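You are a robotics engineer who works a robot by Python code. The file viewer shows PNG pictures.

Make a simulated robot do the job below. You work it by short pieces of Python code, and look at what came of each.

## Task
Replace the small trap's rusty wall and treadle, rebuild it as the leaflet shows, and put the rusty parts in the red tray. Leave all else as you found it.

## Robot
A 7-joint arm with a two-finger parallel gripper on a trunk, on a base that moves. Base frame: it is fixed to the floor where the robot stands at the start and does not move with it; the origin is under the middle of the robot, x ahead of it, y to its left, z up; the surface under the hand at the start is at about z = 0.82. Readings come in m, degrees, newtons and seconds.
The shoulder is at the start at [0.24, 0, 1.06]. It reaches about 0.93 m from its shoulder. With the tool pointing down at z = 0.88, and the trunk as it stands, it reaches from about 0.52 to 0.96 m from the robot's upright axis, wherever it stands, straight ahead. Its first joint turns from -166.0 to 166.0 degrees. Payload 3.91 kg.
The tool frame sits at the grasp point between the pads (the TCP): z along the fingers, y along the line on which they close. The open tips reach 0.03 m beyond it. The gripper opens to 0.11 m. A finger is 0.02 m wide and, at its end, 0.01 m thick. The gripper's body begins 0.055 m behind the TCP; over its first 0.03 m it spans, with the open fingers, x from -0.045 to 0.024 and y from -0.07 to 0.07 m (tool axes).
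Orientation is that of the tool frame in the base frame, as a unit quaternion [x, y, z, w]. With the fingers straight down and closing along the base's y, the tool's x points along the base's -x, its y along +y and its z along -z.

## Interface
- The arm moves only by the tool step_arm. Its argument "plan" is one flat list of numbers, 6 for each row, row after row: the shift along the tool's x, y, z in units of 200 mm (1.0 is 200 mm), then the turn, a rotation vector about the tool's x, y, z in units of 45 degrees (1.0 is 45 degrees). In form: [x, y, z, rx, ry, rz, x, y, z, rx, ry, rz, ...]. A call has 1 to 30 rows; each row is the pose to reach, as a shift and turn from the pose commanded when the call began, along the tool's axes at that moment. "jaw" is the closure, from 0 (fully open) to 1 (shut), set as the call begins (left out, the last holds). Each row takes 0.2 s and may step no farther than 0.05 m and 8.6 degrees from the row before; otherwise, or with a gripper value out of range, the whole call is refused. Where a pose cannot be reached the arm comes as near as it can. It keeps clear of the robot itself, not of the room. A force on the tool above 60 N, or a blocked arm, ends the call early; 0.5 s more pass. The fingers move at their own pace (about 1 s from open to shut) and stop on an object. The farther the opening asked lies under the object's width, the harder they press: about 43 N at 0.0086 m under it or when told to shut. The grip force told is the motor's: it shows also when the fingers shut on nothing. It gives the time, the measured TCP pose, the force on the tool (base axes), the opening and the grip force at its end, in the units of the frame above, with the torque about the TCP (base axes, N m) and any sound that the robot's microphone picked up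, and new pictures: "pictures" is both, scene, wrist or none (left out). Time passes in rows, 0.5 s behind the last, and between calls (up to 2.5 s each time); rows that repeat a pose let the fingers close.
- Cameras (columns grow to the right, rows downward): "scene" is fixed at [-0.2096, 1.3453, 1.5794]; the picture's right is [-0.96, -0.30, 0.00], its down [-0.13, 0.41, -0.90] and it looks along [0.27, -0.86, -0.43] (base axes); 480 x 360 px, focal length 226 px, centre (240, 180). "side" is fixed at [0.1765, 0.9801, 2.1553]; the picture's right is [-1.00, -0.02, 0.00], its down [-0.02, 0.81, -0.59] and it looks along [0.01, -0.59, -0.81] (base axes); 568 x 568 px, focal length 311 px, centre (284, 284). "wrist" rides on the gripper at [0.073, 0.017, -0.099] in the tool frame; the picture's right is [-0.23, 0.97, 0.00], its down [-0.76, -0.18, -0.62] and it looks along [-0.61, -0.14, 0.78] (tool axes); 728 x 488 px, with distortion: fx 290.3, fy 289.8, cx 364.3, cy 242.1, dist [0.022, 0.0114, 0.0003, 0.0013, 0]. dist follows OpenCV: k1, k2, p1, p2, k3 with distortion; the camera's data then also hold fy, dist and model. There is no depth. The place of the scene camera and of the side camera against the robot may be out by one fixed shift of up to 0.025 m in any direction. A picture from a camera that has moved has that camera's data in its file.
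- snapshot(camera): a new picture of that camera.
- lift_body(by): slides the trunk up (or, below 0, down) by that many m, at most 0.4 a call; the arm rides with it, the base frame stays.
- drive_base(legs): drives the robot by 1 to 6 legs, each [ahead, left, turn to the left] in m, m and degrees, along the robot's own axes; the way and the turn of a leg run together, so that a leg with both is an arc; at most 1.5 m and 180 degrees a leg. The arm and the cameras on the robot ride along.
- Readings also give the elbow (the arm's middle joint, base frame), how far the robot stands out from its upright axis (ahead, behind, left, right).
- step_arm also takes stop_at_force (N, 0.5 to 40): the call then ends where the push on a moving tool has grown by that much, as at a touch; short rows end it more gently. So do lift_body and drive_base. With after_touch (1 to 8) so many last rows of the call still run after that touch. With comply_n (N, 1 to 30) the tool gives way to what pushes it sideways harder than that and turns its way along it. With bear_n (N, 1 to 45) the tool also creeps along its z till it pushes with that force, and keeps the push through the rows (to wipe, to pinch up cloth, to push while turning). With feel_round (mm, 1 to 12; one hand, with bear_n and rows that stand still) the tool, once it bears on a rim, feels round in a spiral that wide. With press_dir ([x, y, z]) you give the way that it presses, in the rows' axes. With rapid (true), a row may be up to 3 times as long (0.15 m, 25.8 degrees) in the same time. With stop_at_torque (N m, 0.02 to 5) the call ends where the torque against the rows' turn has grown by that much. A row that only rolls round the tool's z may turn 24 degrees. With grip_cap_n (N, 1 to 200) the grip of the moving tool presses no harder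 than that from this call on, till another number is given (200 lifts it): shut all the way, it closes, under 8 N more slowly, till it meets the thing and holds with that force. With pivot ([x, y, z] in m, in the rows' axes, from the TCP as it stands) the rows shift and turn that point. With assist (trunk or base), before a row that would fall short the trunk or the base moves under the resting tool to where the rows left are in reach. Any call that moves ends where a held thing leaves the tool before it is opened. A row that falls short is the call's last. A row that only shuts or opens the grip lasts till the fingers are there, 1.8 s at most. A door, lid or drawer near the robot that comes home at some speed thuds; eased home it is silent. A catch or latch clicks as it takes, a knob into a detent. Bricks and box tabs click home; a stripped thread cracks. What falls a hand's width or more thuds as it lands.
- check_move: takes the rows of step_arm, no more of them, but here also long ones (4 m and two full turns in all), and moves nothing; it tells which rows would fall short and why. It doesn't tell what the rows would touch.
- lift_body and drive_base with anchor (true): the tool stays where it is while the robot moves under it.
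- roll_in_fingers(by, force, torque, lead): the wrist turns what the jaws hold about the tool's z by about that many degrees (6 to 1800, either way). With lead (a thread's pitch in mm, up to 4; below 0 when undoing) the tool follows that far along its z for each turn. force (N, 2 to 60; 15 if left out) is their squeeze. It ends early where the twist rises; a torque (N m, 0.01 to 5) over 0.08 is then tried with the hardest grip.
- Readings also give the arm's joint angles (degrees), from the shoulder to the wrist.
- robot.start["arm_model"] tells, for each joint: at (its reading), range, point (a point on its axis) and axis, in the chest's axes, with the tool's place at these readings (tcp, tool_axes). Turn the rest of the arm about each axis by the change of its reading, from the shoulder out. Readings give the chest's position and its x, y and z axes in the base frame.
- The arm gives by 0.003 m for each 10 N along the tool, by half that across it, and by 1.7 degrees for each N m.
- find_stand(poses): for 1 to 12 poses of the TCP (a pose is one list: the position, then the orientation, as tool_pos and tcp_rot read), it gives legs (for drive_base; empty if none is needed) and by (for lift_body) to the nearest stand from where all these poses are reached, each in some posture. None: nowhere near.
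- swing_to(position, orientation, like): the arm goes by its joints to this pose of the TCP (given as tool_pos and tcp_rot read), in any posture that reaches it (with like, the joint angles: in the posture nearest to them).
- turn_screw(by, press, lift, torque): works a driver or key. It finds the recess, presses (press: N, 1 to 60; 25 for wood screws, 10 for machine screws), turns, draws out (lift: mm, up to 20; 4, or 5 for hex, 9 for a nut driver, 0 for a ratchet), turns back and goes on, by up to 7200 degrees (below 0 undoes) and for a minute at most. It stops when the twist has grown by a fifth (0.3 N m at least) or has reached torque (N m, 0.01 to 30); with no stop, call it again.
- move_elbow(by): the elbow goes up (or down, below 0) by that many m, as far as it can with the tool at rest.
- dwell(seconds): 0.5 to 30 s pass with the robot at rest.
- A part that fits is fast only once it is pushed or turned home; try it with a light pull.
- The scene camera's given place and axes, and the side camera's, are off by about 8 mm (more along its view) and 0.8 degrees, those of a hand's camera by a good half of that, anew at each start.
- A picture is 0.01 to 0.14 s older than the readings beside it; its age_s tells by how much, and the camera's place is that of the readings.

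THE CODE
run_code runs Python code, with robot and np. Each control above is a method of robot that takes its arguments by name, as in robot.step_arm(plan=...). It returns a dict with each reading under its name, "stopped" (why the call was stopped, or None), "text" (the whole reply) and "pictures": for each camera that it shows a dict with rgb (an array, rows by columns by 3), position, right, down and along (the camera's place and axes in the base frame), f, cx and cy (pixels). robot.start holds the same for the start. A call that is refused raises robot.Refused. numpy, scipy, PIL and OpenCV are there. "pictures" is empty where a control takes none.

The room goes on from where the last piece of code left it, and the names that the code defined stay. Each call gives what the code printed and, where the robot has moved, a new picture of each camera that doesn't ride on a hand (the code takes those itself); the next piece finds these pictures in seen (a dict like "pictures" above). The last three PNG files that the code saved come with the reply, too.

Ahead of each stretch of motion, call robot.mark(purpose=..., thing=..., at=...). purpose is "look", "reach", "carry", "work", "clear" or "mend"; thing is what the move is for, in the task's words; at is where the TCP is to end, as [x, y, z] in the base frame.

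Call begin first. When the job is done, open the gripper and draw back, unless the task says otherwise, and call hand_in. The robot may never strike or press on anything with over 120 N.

Request:
begin()

```text
The code runs in /workdir/runs/start0.
t: 0.0
tool_pos: [0.6663, 0.0022, 1.0198]
tcp_rot: [-0.001, 1.0, -0.001, -0.001]
ft_force: [0.1, 0.3, 0.7]
ft_torque: [0.0, 0.01, 0.0]
opening: 0.1098
finger_force: 0.1
joint angles: [57.3, 100.0, -71.0, 112.7, -73.0, 103.2, -121.0]
elbow: [0.4623, -0.28, 1.1339]
trunk travel left (down, up): [-0.575, 0.107]
robot x, y, heading: [-0.0012, -0.0002, 0.0]
stands out: [0.716, 0.34, 0.34, 0.345]
chest position: [0.1409, 0.0004, 1.0597]
chest axes: [[1.0, 0.0, 0.0], [0.0, 1.0, 0.0], [0.0, 0.0, 1.0]]
at 0 s; pictures: scene, side
```

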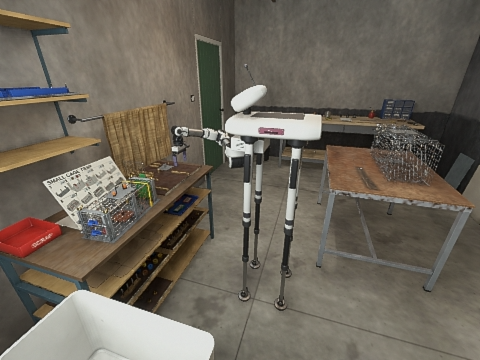

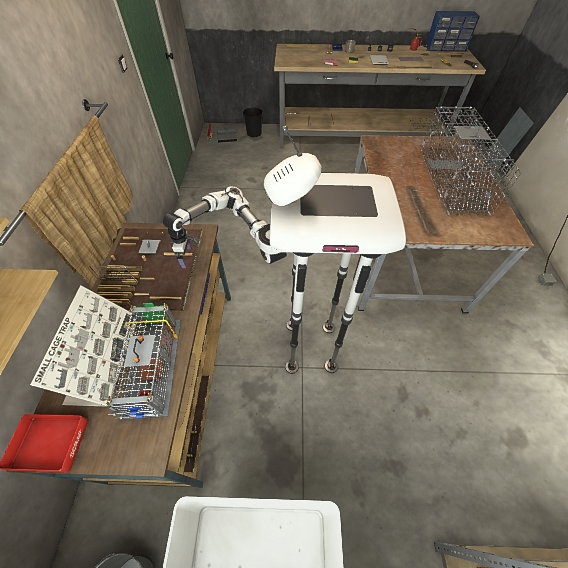

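```python
from PIL import Image
import cv2, json
print(robot.start.keys())
print({k:v for k,v in robot.start.items() if k not in('pictures','text')})
S={}
for c in ['scene','side','wrist']:
    r=robot.snapshot(camera=c)
    S[c]=r['pictures'][c]
    print(c,{k:v for k,v in S[c].items() if k!='rgb'})
Image.fromarray(S['wrist']['rgb']).resize((1456,976),Image.LANCZOS).save('w.png')
Image.fromarray(S['side']['rgb']).crop((0,200,240,490)).resize((1200,1450),Image.LANCZOS).save('side.png')
Image.fromarray(S['scene']['rgb']).crop((0,120,230,290)).resize((1380,1020),Image.LANCZOS).save('scene.png')
```

```text
dict_keys(['stopped', 'text', 't', 'tool_pos', 'tcp_rot', 'ft_force', 'ft_torque', 'opening', 'finger_force', 'joint angles', 'elbow', 'trunk travel left (down, up)', 'robot x, y, heading', 'stands out', 'chest position', 'chest axes', 'pictures', 'arm_model'])
{'stopped': None, 't': 0.0, 'tool_pos': [0.6663, 0.0022, 1.0198], 'tcp_rot': [-0.001, 1.0, -0.001, -0.001], 'ft_force': [0.1, 0.3, 0.7], 'ft_torque': [0.0, 0.01, 0.0], 'opening': 0.1098, 'finger_force': 0.1, 'joint angles': [57.3, 100.0, -71.0, 112.7, -73.0, 103.2, -121.0], 'elbow': [0.4623, -0.28, 1.1339], 'trunk travel left (down, up)': [-0.575, 0.107], 'robot x, y, heading': [-0.0012, -0.0002, 0.0], 'stands out': [0.716, 0.34, 0.34, 0.345], 'chest position': [0.1409, 0.0004, 1.0597], 'chest axes': [[1.0, 0.0, 0.0], [0.0, 1.0, 0.0], [0.0, 0.0, 1.0]], 'arm_model': {'at': [57.28, 100.01, -71.0, 112.65, -73.03, 103.22, -120.98], 'range': [[-164.0, 164.0], [-66.0, 124.0], [-147.0, 147.0], [2.0, 147.0], [-164.0, 164.0], [-115.0, 115.0], [-172.0, 172.0]], 'point': [[0.1, 0.0, 0.1], [0.1, 0.0, 0.0], [0.1575, -0.0895, 0.0188], [0.3186, -0.2786, 0.0739], [0.404, -0.2018, 0.1103], [0.5267, 0.0026, 0.1663], [0.5267, 0.0026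, 0.0963]], 'axis': [[0.0, 0.0, -1.0], [-0.8413, -0.5405, 0.0], [0.5323, -0.8285, 0.1739], [-0.3628, -0.0377, 0.9311], [0.5009, 0.8347, 0.229], [-0.8575, 0.5145, 0.0002], [0.0, 0.0004, -1.0]], 'slides': [False, False, False, False, False, False, False], 'tcp': [0.5267, 0.0026, -0.0387], 'tool_axes': [[-1.0, -0.0003, 0.0], [-0.0003, 1.0, 0.0004], [0.0, 0.0004, -1.0]]}}
scene {'position': array([-0.2096,  1.3453,  1.5794]), 'right': array([-0.9554, -0.2952,  0.    ]), 'down': array([-0.1273,  0.4122, -0.9022]), 'along': array([ 0.2663, -0.862 , -0.4314]), 'f': 226.2, 'cx': 240.0, 'cy': 180.0, 'age_s': 0.091}
side {'position': array([0.1765, 0.9801, 2.1553]), 'right': array([-0.9998, -0.0211,  0.    ]), 'down': array([-0.017 ,  0.806 , -0.5917]), 'along': array([ 0.0125, -0.5916, -0.8062]), 'f': 311.3, 'cx': 284.0, 'cy': 284.0, 'age_s': 0.055}
wrist {'position': array([0.5928, 0.0191, 1.1206]), 'right': array([0.2264, 0.974 , 0.0015]), 'down': array([ 0.7617, -0.178 ,  0.6231]), 'along': array([ 0.6073, -0.1399, -0.7821]), 'f': 290.3, 'cx': 364.3, 'cy': 242.1, 'fy': 289.8, 'dist': array([0.022 , 0.0114, 0.0003, 0.0013, 0.    ]), 'model': 'radial', 'age_s': 0.027}
at 0 s; pictures: w.png, side.png, scene.png
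```

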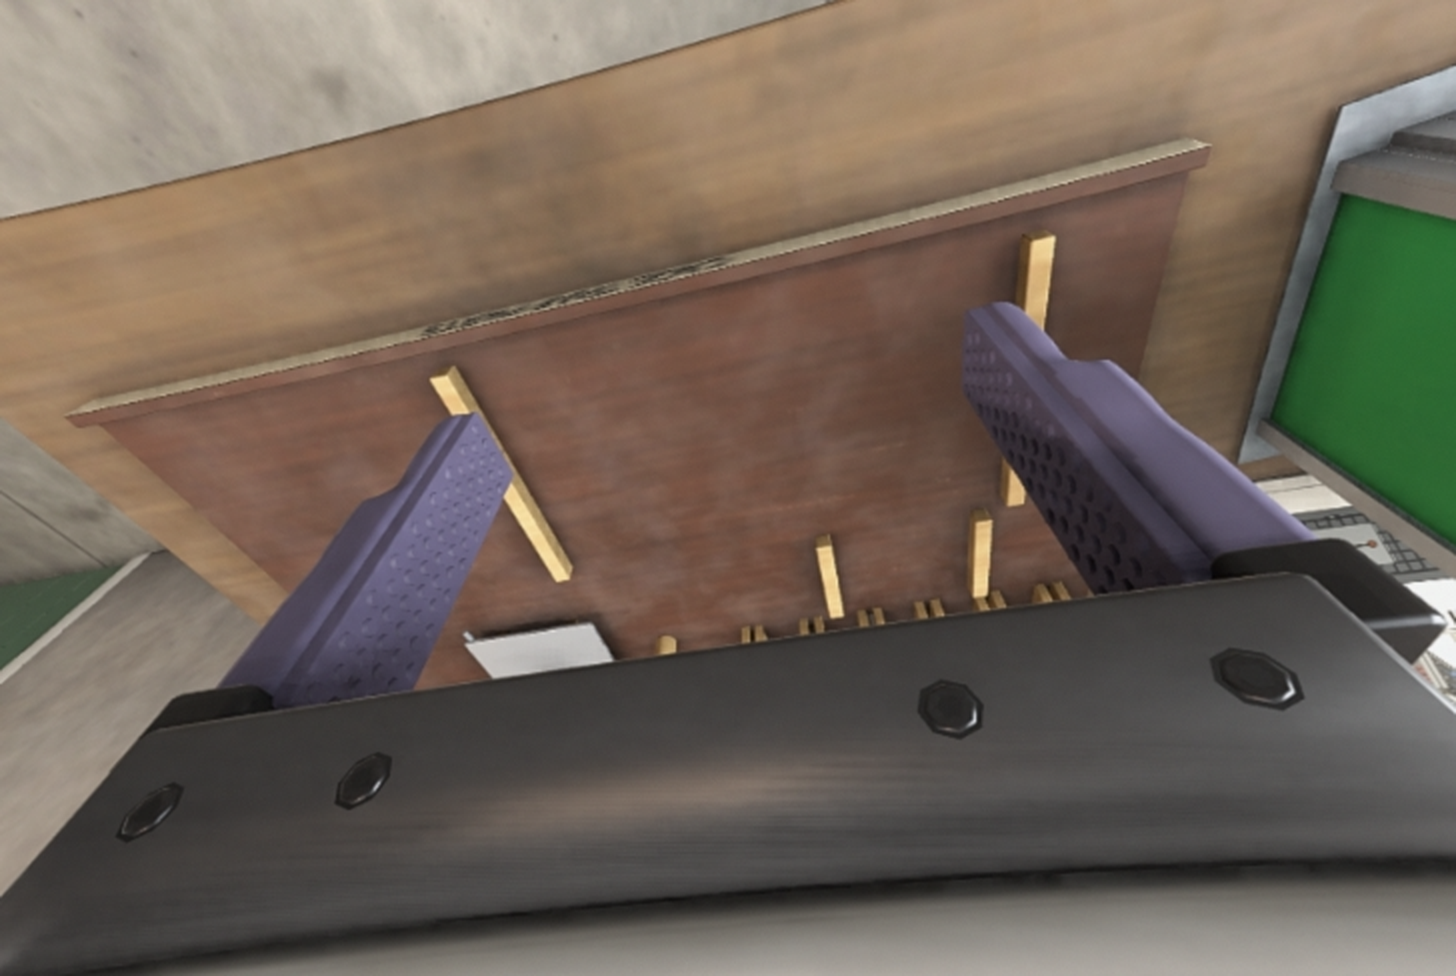

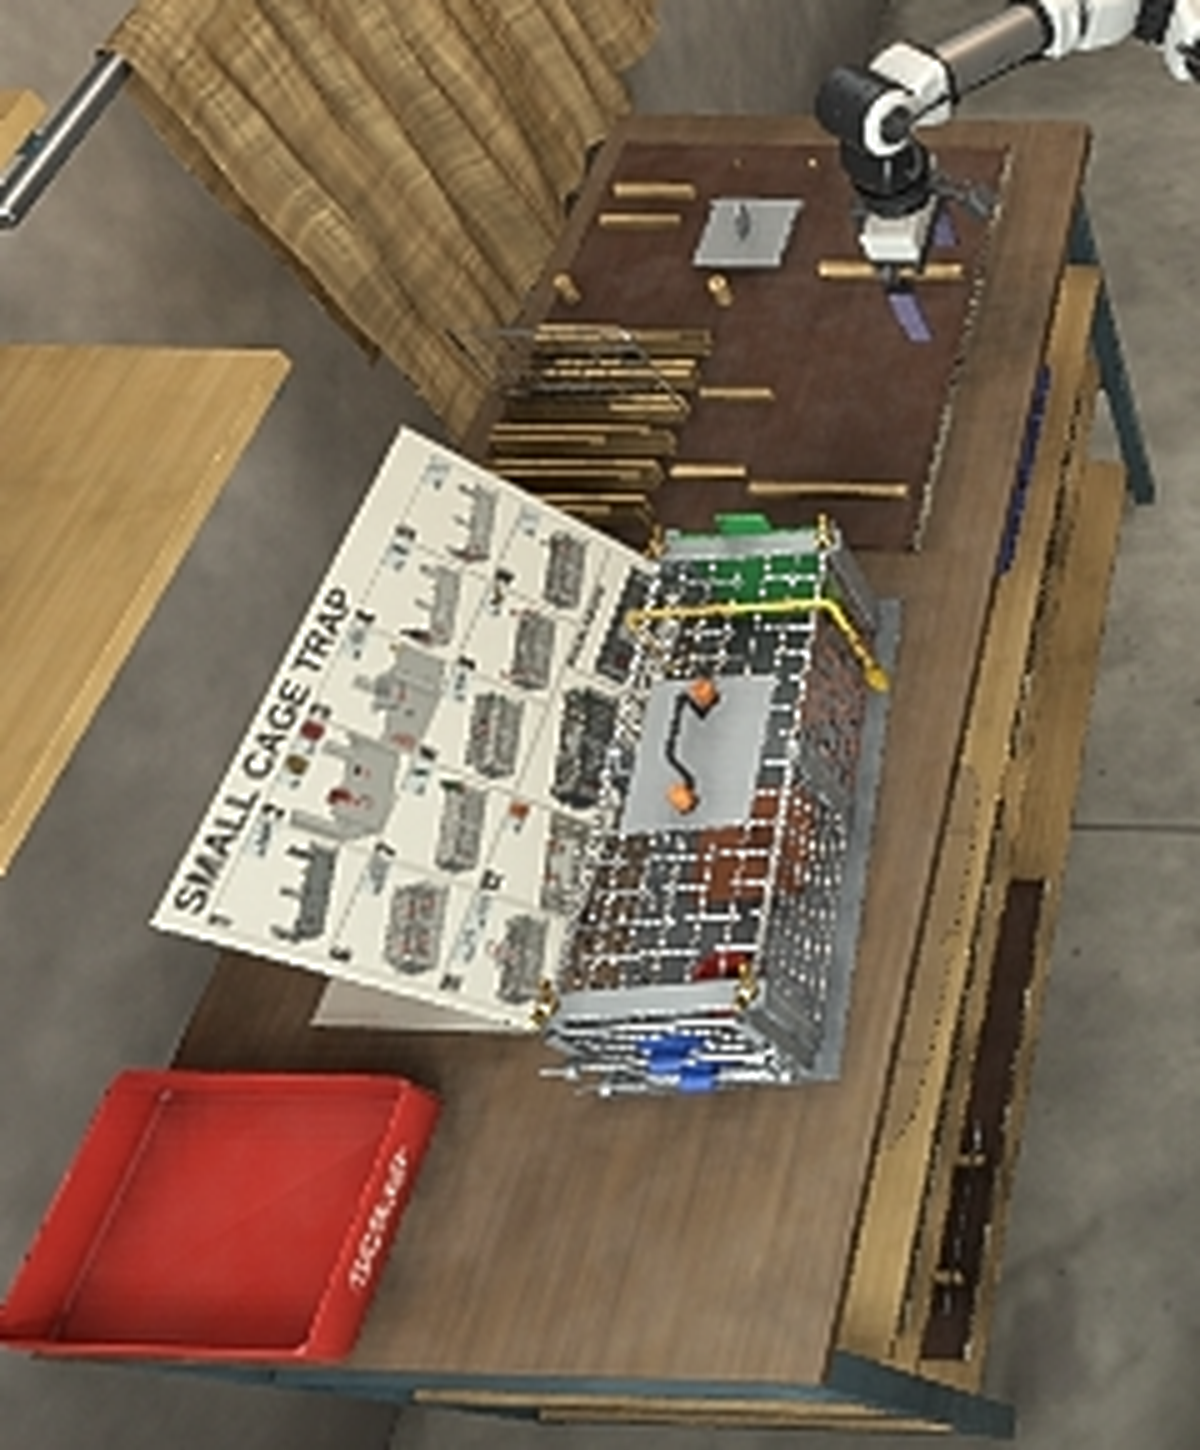

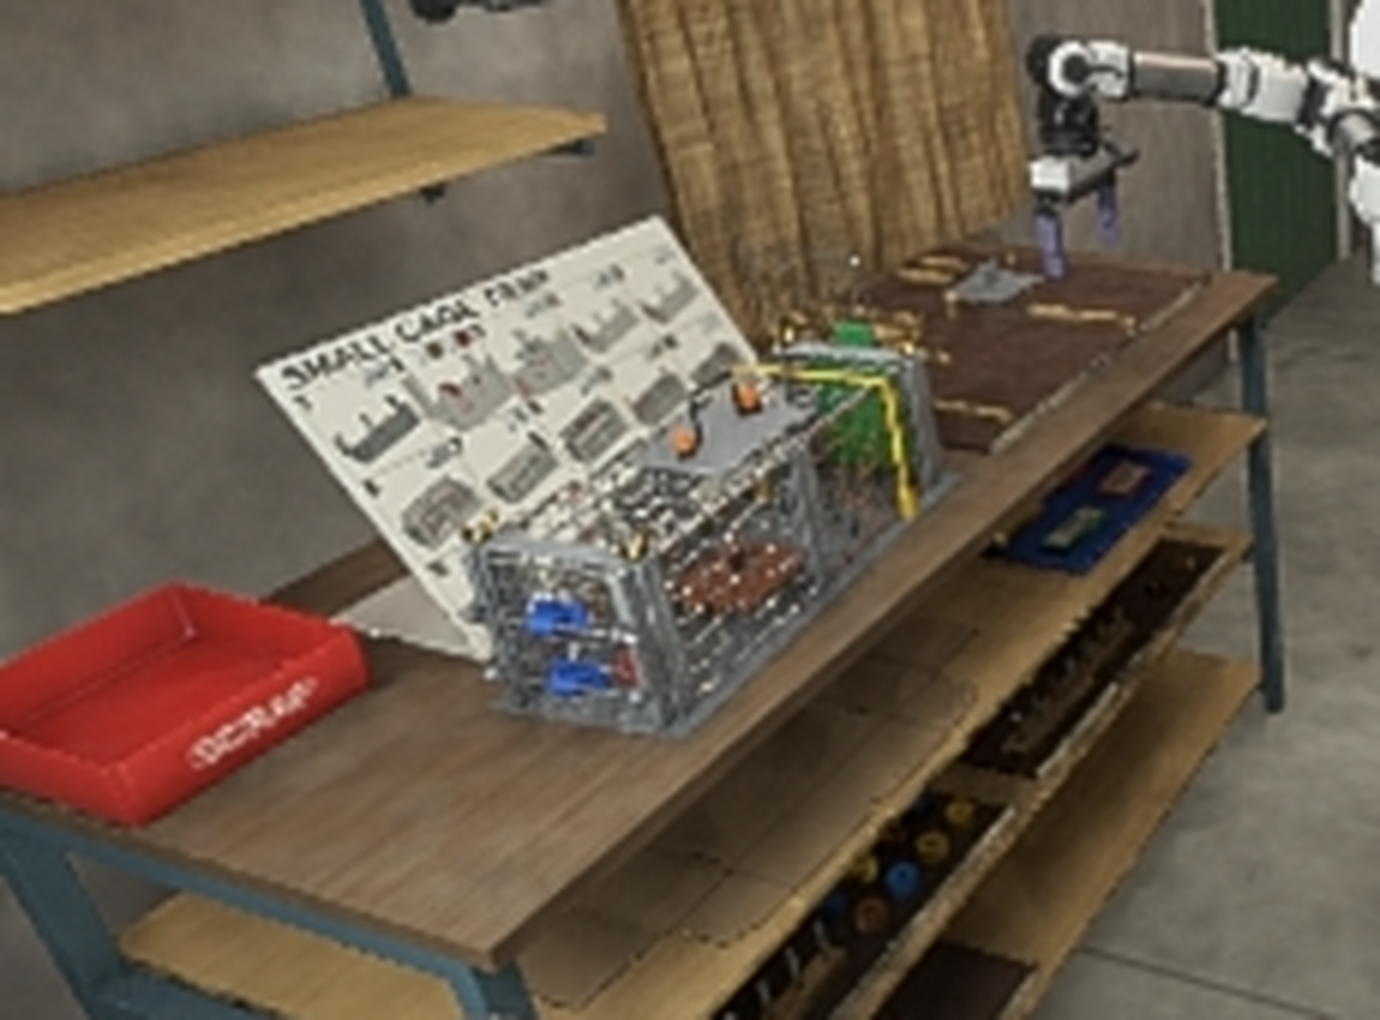

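```python
from scipy.spatial.transform import Rotation as Rot, Slerp
np.set_printoptions(precision=4,suppress=True,linewidth=150)
def ray(c,u,v):
    if 'dist' in c:
        K=np.array([[c['f'],0,c['cx']],[0,c['fy'],c['cy']],[0,0,1]])
        x,y=cv2.undistortPoints(np.array([[[u,v]]],float),K,np.array(c['dist']))[0,0]
    else: x,y=(u-c['cx'])/c['f'],(v-c['cy'])/c['f']
    d=np.array(c['along'])+x*np.array(c['right'])+y*np.array(c['down'])
    return np.array(c['position']),d/np.linalg.norm(d)
def onp(c,u,v,val,ax=2):
    o,d=ray(c,u,v); return o+d*(val-o[ax])/d[ax]
def tri(*obs):
    A=np.zeros((3,3));b=np.zeros(3);R=[]
    for c,u,v in obs:
        o,d=ray(c,u,v);M=np.eye(3)-np.outer(d,d);A+=M;b+=M@o;R.append((o,M))
    p=np.linalg.solve(A,b)
    return p,[round(float(np.linalg.norm(M@(p-o))),4) for o,M in R]
def proj(c,P):
    P=np.atleast_2d(P)-np.array(c['position'])
    X=np.stack([P@c['right'],P@c['down'],P@c['along']],1)
    K=np.array([[c['f'],0,c['cx']],[0,c.get('fy',c['f']),c['cy']],[0,0,1]])
    return cv2.projectPoints(X.astype(float),np.zeros(3),np.zeros(3),K,np.array(c.get('dist',np.zeros(5)),float))[0][:,0]
sd=lambda x,y:(S['side'],x/5-0.5,200+y/5-0.5)
sc=lambda x,y:(S['scene'],x/6-0.5,120+y/6-0.5)
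for n,a,b in [('leaf TL',(150,922),(256,372)),('leaf TR',(404,427),(657,214)),('orange1',(682,797),(684,441)),('orange2',(704,692),(747,396)),('greentab',(742,522),(852,332)),('base near',(838,1080),(680,740)),('table corner',(828,1378),(492,950)),('table far corner',(1088,122),(1277,278)),('tray c',(440,1100),(366,640)),('shelf',(288,355),(604,120)),('blue up',(672,1048),(556,615)),('blue low',(688,1076),(578,678)),('treadle',(748,232),(995,282))]:
    print(n,tri(sd(*a),sc(*b)))
for n,a in [('base far',(897,600)),('board c',(918,550)),('board c2',(1008,147)),('board c3',(625,143)),('leaf BL',(535,1030))]:
    print(n,onp(*sd(*a),0.82))
print(robot.start['text'])
```

```text
leaf TL (array([1.0805, 0.6373, 1.0657]), [0.0033, 0.0033])
leaf TR (array([1.0772, 0.2057, 1.0657]), [0.0023, 0.0023])
orange1 (array([0.7814, 0.4999, 0.9743]), [0.0033, 0.0033])
orange2 (array([0.791 , 0.4088, 0.9754]), [0.0042, 0.0042])
greentab (array([0.8103, 0.2349, 0.9668]), [0.0032, 0.0032])
base near (array([0.6712, 0.671 , 0.7937]), [0.0059, 0.0059])
table corner (array([0.6284, 0.8829, 0.7927]), [0.0077, 0.0077])
table far corner (array([ 0.6423, -0.5141,  0.7618]), [0.0018, 0.0018])
tray c (array([0.9541, 0.7067, 0.8598]), [0.0045, 0.0045])
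shelf (array([1.1103, 0.213 , 1.1741]), [0.0016, 0.0016])
blue up (array([0.7634, 0.6751, 0.9051]), [0.0044, 0.0044])
blue low (array([0.7729, 0.6749, 0.8355]), [0.0011, 0.0011])
treadle (array([ 1.0007, -0.2745,  0.8042]), [0.0006, 0.0006])
base far [0.7085 0.2273 0.82  ]
board c [0.7002 0.1696 0.82  ]
board c2 [ 0.7128 -0.4069  0.82  ]
board c3 [ 1.1834 -0.404   0.82  ]
leaf BL [0.918  0.6389 0.82  ]
t: 0.0
tool_pos: [0.6663, 0.0022, 1.0198]
tcp_rot: [-0.001, 1.0, -0.001, -0.001]
ft_force: [0.1, 0.3, 0.7]
ft_torque: [0.0, 0.01, 0.0]
opening: 0.1098
finger_force: 0.1
joint angles: [57.3, 100.0, -71.0, 112.7, -73.0, 103.2, -121.0]
elbow: [0.4623, -0.28, 1.1339]
trunk travel left (down, up): [-0.575, 0.107]
robot x, y, heading: [-0.0012, -0.0002, 0.0]
stands out: [0.716, 0.34, 0.34, 0.345]
chest position: [0.1409, 0.0004, 1.0597]
chest axes: [[1.0, 0.0, 0.0], [0.0, 1.0, 0.0], [0.0, 0.0, 1.0]]
at 0 s; pictures: none, as the robot has not moved
```

```python
R0=Rot.from_matrix(np.diag([-1.,1,-1]))
def ori(yaw=0,pitch=0,roll=0):
    return Rot.from_euler('z',yaw,degrees=True)*Rot.from_euler('y',-pitch,degrees=True)*Rot.from_euler('x',roll,degrees=True)*R0
class St: pass
st=St(); st.p=np.array(robot.start['tool_pos']); st.R=Rot.from_quat(robot.start['tcp_rot']); st.r=robot.start
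def sync(r):
    st.p=np.array(r['tool_pos']); st.R=Rot.from_quat(r['tcp_rot']); st.r=r
def rep(r):
    R=Rot.from_quat(r['tcp_rot']); e=(R*R0.inv()).as_euler('ZYX',degrees=True)
    print('t',r['t'],'pos',r['tool_pos'],'ypr',np.round([e[0],-e[1],e[2]],1),'F',r['ft_force'],'T',r['ft_torque'],'open',r['opening'],'grip',r['finger_force'],'stopped',r['stopped'])
    print('   joints',r['joint angles'],'elbow',r['elbow'],'base',r['robot x, y, heading'],'chest z',r['chest position'][2])
    known=('t:','tool_pos','tcp_rot','ft_force','ft_torque','opening','finger_force','joint angles','elbow','trunk travel','robot x','stands out','chest')
    for l in r['text'].split('\n'):
        if l.strip() and not l.startswith(known): print('   >>',l)
def path(wps,step=0.04,astep=7.5,blend=0.0,ease=True,p0=None,Rs=None):
    # wps: list of (pos, Rot or None); dense path, corners rounded, sampled evenly with soft start/stop
    P=[st.p.copy() if p0 is None else np.array(p0)];Q=[st.R if Rs is None else Rs]
    for w in wps:
        P.append(np.array(w[0],float));Q.append(w[1] if len(w)>1 and w[1] is not None else Q[-1])
    n=len(P)-1
    L=[max(np.linalg.norm(P[i+1]-P[i])/step,np.degrees((Q[i+1]*Q[i].inv()).magnitude())/astep,1e-6) for i in range(n)]
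    cum=np.r_[0,np.cumsum(L)]; sl=Slerp(cum,Rot.concatenate(Q)); P=np.array(P)
    def pos(s):
        lin=lambda s:np.array([np.interp(s,cum,P[:,k]) for k in range(3)])
        if blend>0:
            for i in range(1,n):
                la=np.linalg.norm(P[i]-P[i-1]);lb=np.linalg.norm(P[i+1]-P[i])
                if la<1e-6 or lb<1e-6: continue
                a=cum[i]-L[i-1]*min(.5,blend/la); b=cum[i]+L[i]*min(.5,blend/lb)
                if a<s<b:
                    t=(s-a)/(b-a); return (1-t)**2*lin(a)+2*t*(1-t)*P[i]+t*t*lin(b)
        return lin(s)
    tot=cum[-1]
    if ease and tot>1.5:
        N=int(np.ceil(tot+1.2)); w=np.ones(N); w[0]=.5; w[-1]=.35
        if N>4: w[-2]=.8
        while w.sum()<tot: w=np.insert(w,1,1.)
        ss=np.cumsum(w)/w.sum()*tot
    else:
        N=int(np.ceil(tot-1e-9)); N=max(N,1); ss=np.arange(1,N+1)/N*tot
    ss=np.minimum(ss,tot)
    return [(pos(s),sl(s)) for s in ss]
def rows(poses):
    out=[]
    for p,R in poses:
        out+=list(st.R.inv().apply(p-st.p)/0.2)+list(np.degrees((st.R.inv()*R).as_rotvec())/45)
    return [float(round(x,6)) for x in out]
def run(poses,quiet=False,**kw):
    for i in range(0,len(poses),30):
        ch=poses[i:i+30]
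        r=robot.step_arm(plan=rows(ch),**kw); st.r=r
        err=np.linalg.norm(np.array(r['tool_pos'])-ch[-1][0])
        if r['stopped'] or err>0.008 or 'comply_n' in kw or 'bear_n' in kw:
            sync(r)
            if r['stopped'] or err>0.008:
                print('END OFF by',round(err,4)); break
        else: st.p,st.R=ch[-1][0].copy(),ch[-1][1]
    if not quiet: rep(r)
    return r
def go(*wps,step=0.04,astep=7.5,blend=0.03,hold=0,ease=True,**kw):
    ps=path(wps,step,astep,blend,ease); ps+= [ps[-1]]*hold
    return run(ps,**kw)
def check(*wps):
    r=robot.check_move(plan=rows([(np.array(w[0],float),w[1]) for w in wps])); print(r['text'])
W={}
def snap(name,scale=2,crop=None,save=True):
    c=robot.snapshot(camera='wrist')['pictures']['wrist']; W[name]=c
    c['tcp']=np.array(st.r['tool_pos']); c['q']=np.array(st.r['tcp_rot'])
    if save: show(name,scale,crop)
    return c
def show(name,scale=2,crop=None,fn=None,pts=None,segs=None):
    c=W[name] if isinstance(name,str) else name
    im=Image.fromarray(c['rgb']); 
    if crop is None: crop=(0,0,im.width,im.height)
    im=im.crop(crop); im=im.resize((int(im.width*scale),int(im.height*scale)),Image.LANCZOS)
    a=np.array(im)
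    f=lambda P:((proj(c,P)+0.5-np.array(crop[:2]))*scale-0.5)
    if pts is not None:
        for q in f(np.array(pts,float)): cv2.drawMarker(a,(int(round(q[0])),int(round(q[1]))),(255,0,255),cv2.MARKER_CROSS,12,1)
    if segs is not None:
        for A,B in segs:
            q=f(np.linspace(A,B,12)); cv2.polylines(a,[np.round(q*8).astype(np.int32)],False,(0,255,255),1,cv2.LINE_AA,3)
    Image.fromarray(a).save(fn or (name+'.png'))
def px(name,x,y,scale=2,off=(0,0)):
    return (W[name],off[0]+(x+.5)/scale-.5,off[1]+(y+.5)/scale-.5)
robot.mark(purpose='look',thing='leaflet and spare parts',at=[0.75,0.04,1.12])
go(([0.75,0.04,1.12],ori(0,22)))
snap('a1')
```

```text
t 1.5 pos [0.7507, 0.0388, 1.1219] ypr [-0.  21.9  0.1] F [0.5, 0.2, -0.9] T [0.01, 0.02, 0.0] open 0.1098 grip 0.0 stopped None
   joints [51.1, 109.9, -67.0, 103.0, -83.4, 94.6, -123.7] elbow [0.476, -0.2407, 1.1948] base [-0.0012, -0.0002, 0.0] chest z 1.0607
   >> joints allow a turn about the tool's z of: [300.0, -40.0]
at 2 s; pictures: scene, side, a1.png
```

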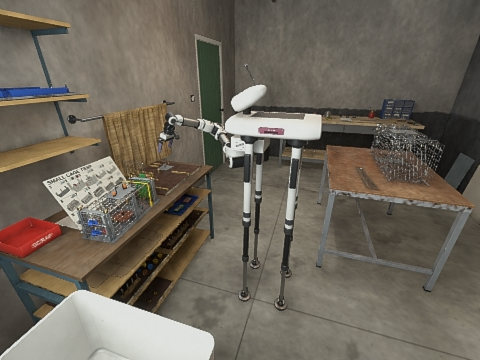

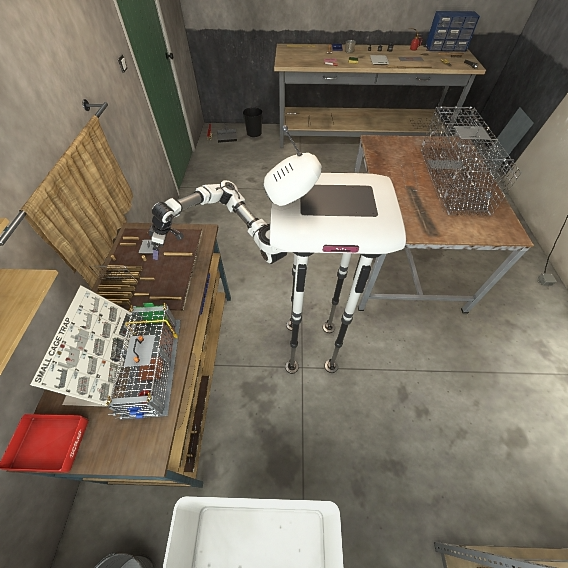

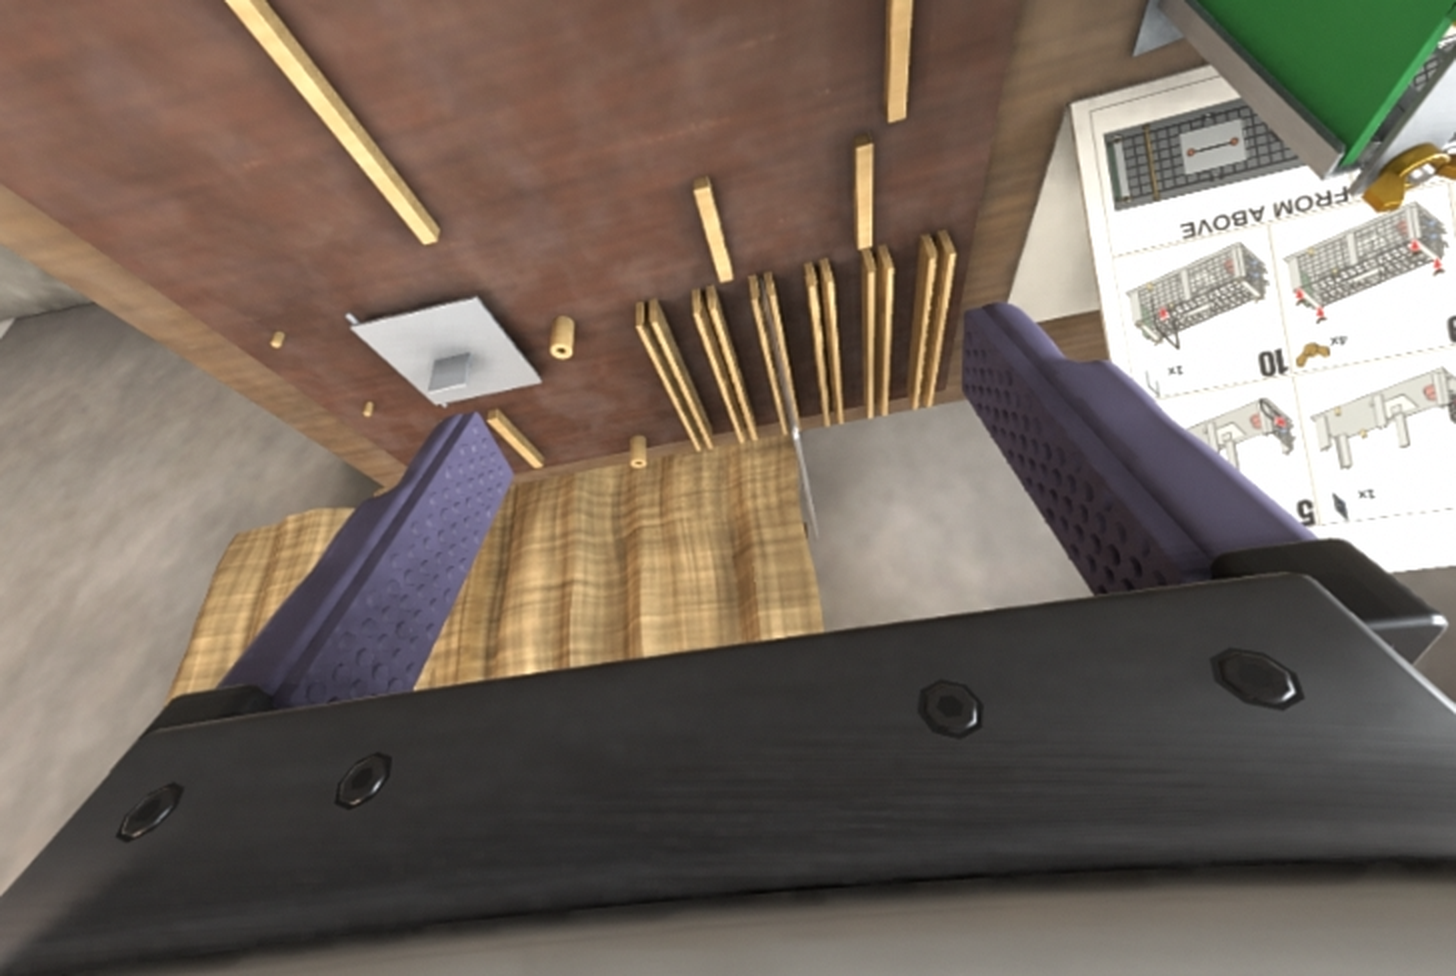

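```python
robot.mark(purpose='look',thing='leaflet',at=[0.88,0.32,1.12])
r=robot.drive_base(legs=[[0.13,0.28,0]]); sync(r); rep(r)
snap('a2')
```

```text
t 4.4 pos [0.8774, 0.3208, 1.1212] ypr [ 0.1 22.1  0.1] F [-0.4, -0.4, 0.3] T [0.03, -0.01, 0.02] open 0.1098 grip 0.0 stopped None
   joints [51.3, 109.8, -66.9, 103.3, -83.6, 94.4, -123.6] elbow [0.6044, 0.0378, 1.197] base [0.1267, 0.2768, 0.1] chest z 1.0607
at 4 s; pictures: scene, side, a2.png
```

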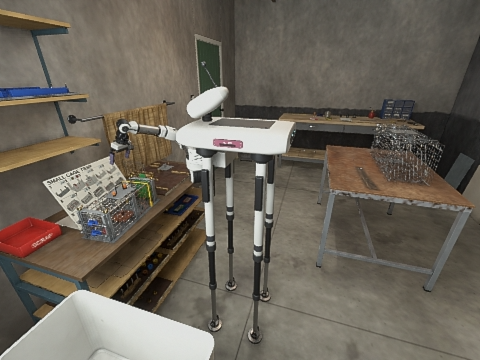

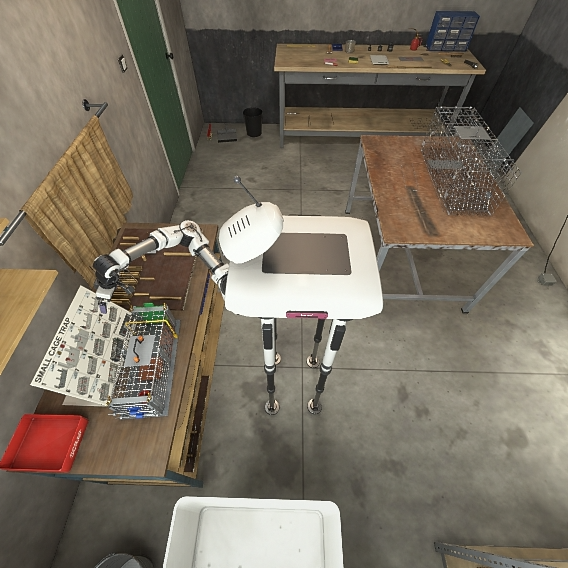

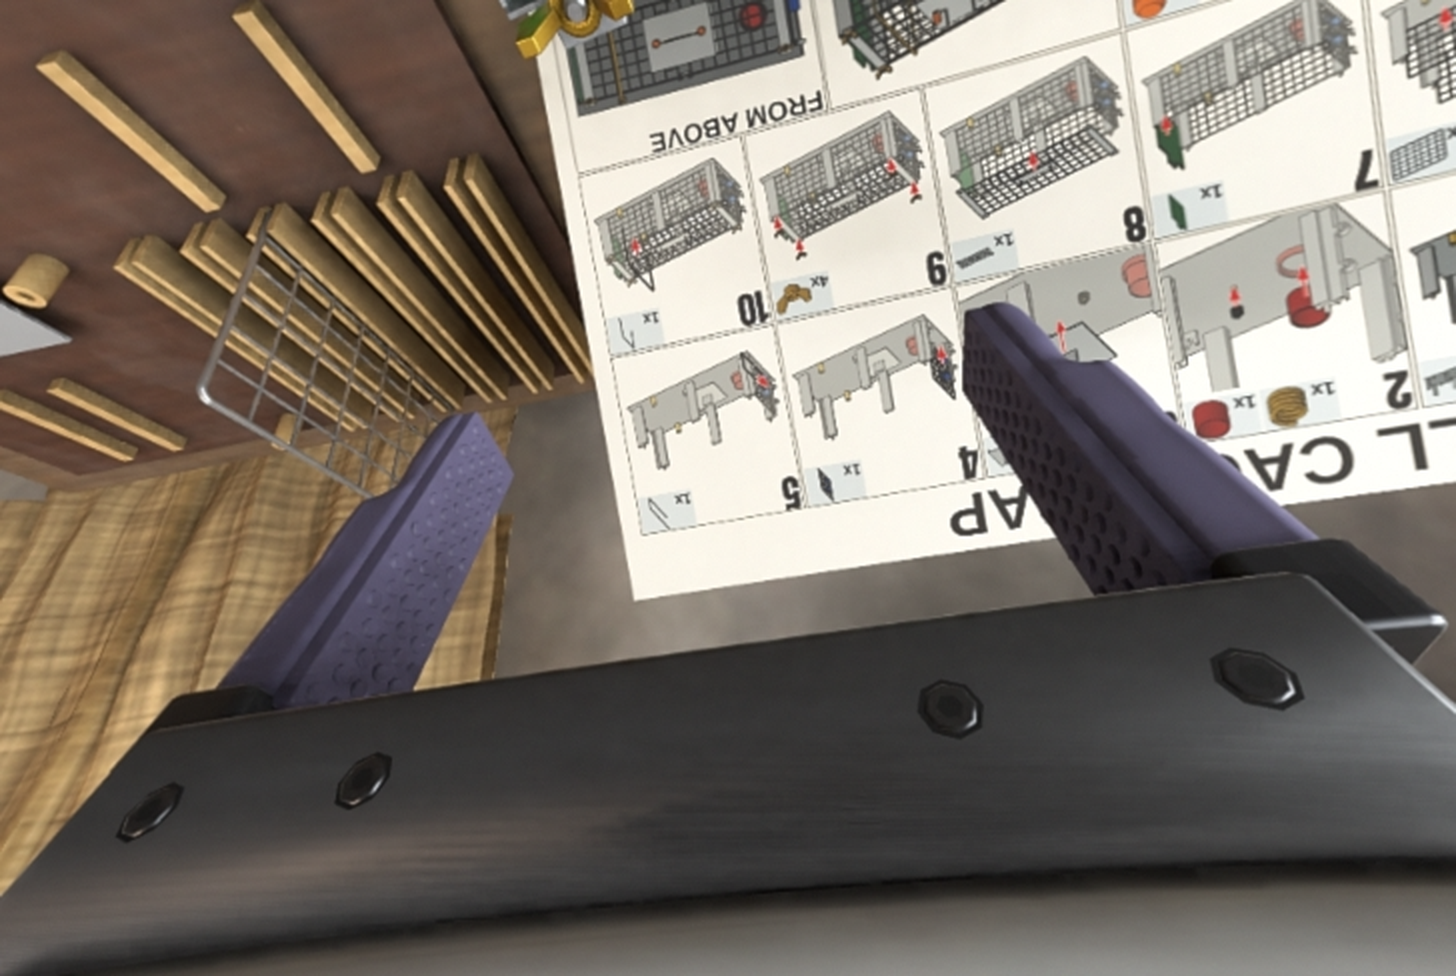

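```python
robot.mark(purpose='look',thing='leaflet',at=[0.885,0.52,1.06])
go(([0.885,0.52,1.06],ori(0,10)))
snap('a3')
def rot180(fn): Image.open(fn).rotate(180).save(fn)
rot180('a3.png')
show('a2',4,(270,0,728,290)); rot180('a2.png')
```

```text
t 6.3 pos [0.8862, 0.5211, 1.0622] ypr [-0.1 10.2  0.1] F [0.0, 0.7, -0.1] T [0.01, -0.01, 0.02] open 0.1098 grip 0.0 stopped None
   joints [19.6, 109.9, -80.9, 85.8, -80.0, 96.3, -111.5] elbow [0.6962, 0.2009, 1.1869] base [0.1269, 0.2772, 0.1] chest z 1.0606
   >> joints allow a turn about the tool's z of: [280.0, -60.0]
at 6 s; pictures: scene, side, a3.png, a2.png
```

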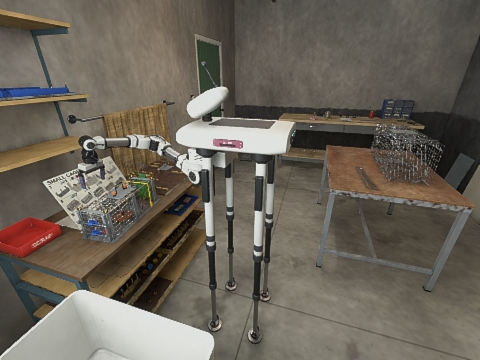

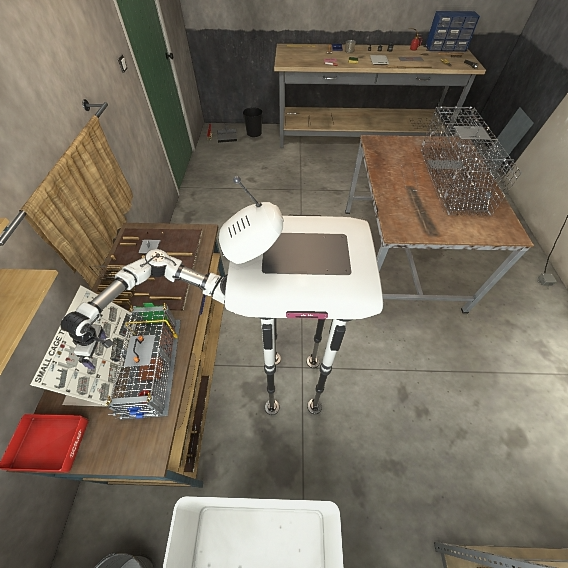

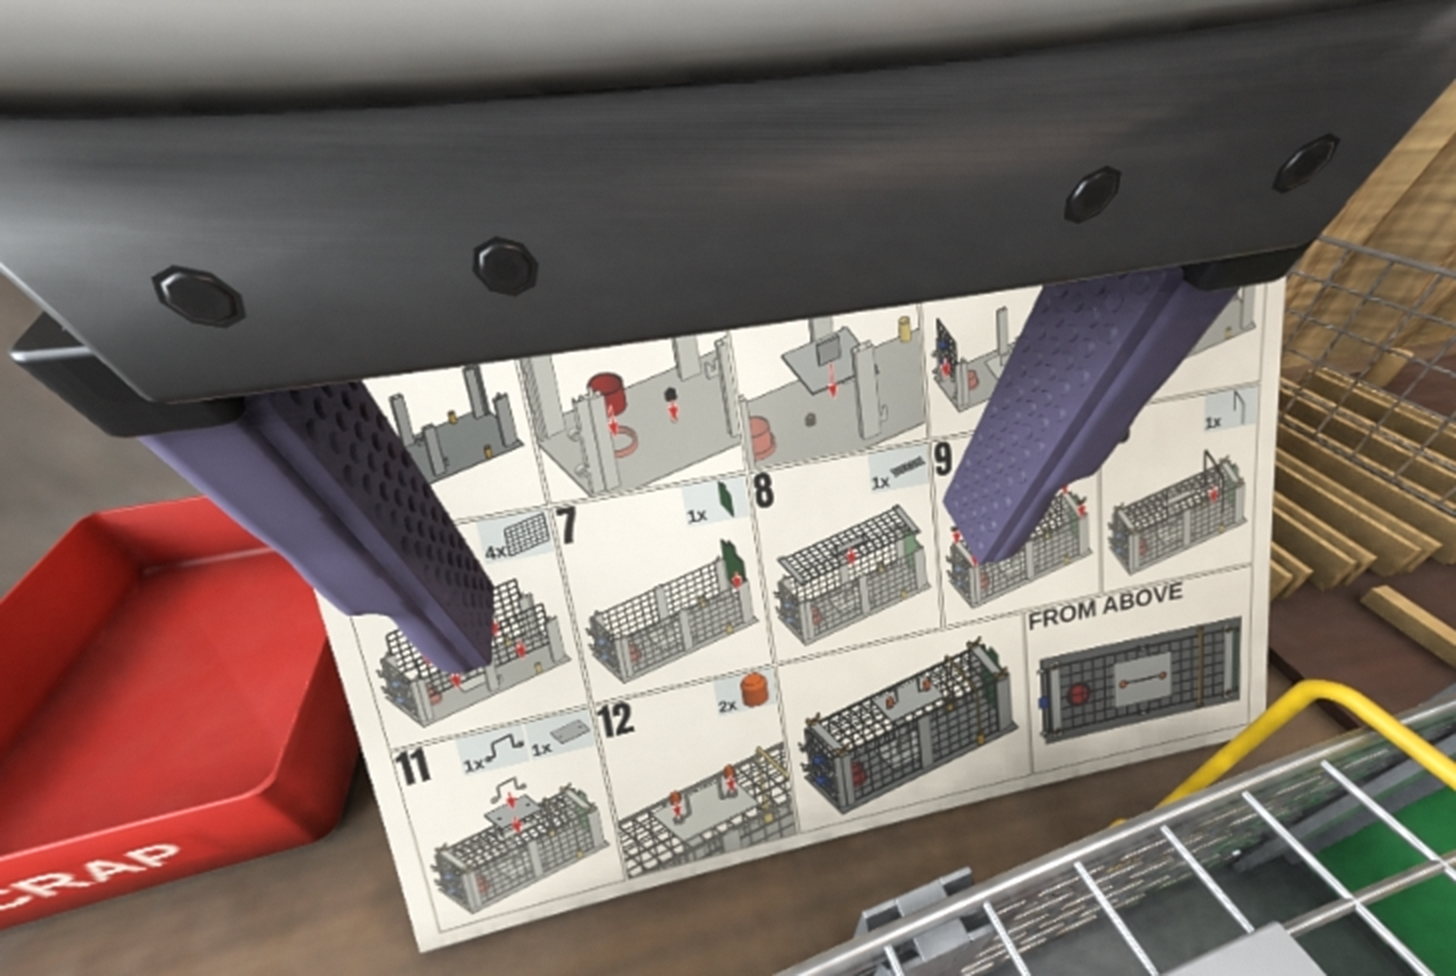

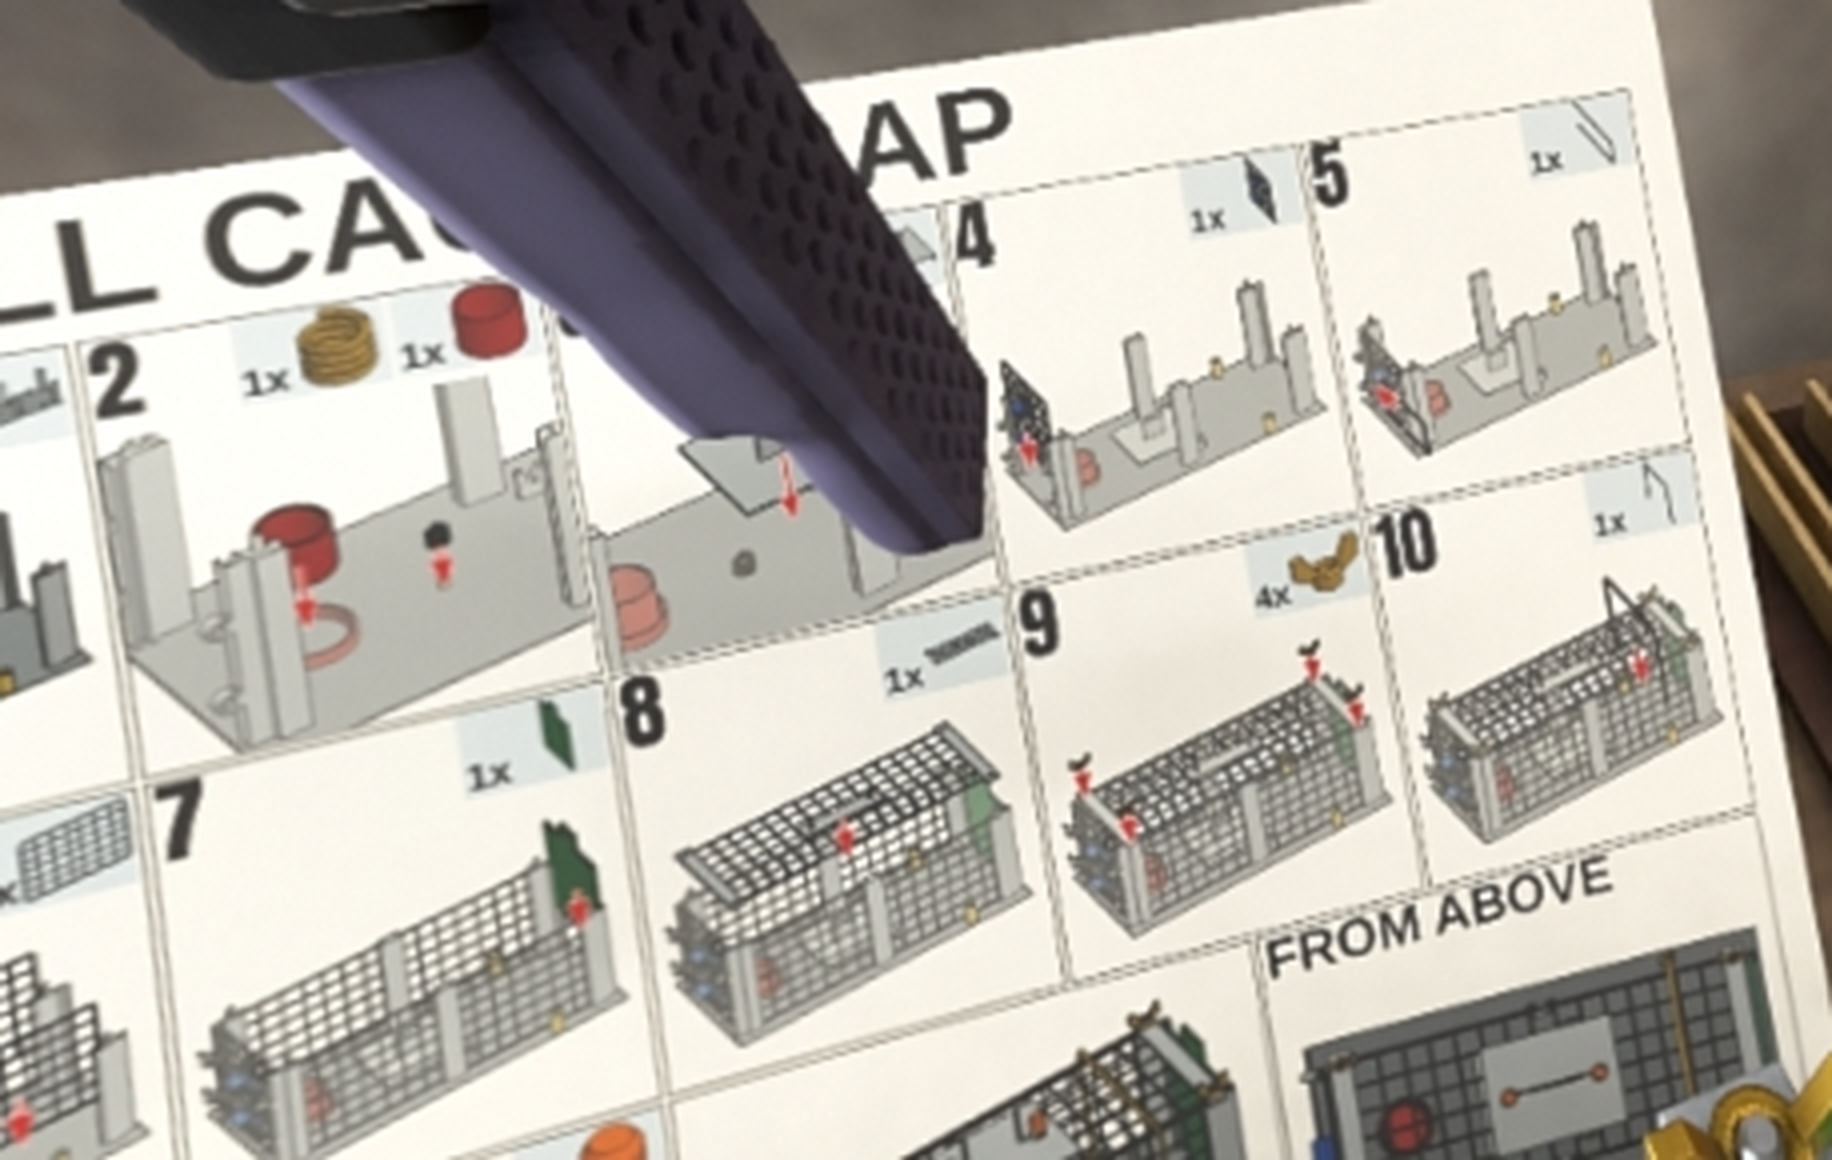

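```python
show('a3',6,(240,130,480,340),'l1.png'); rot180('l1.png')
show('a3',6,(300,10,560,180),'l2.png'); rot180('l2.png')
show('a3',6,(80,60,350,290),'l3.png'); rot180('l3.png')
```

```text
at 6 s; pictures: l1.png, l2.png, l3.png
```

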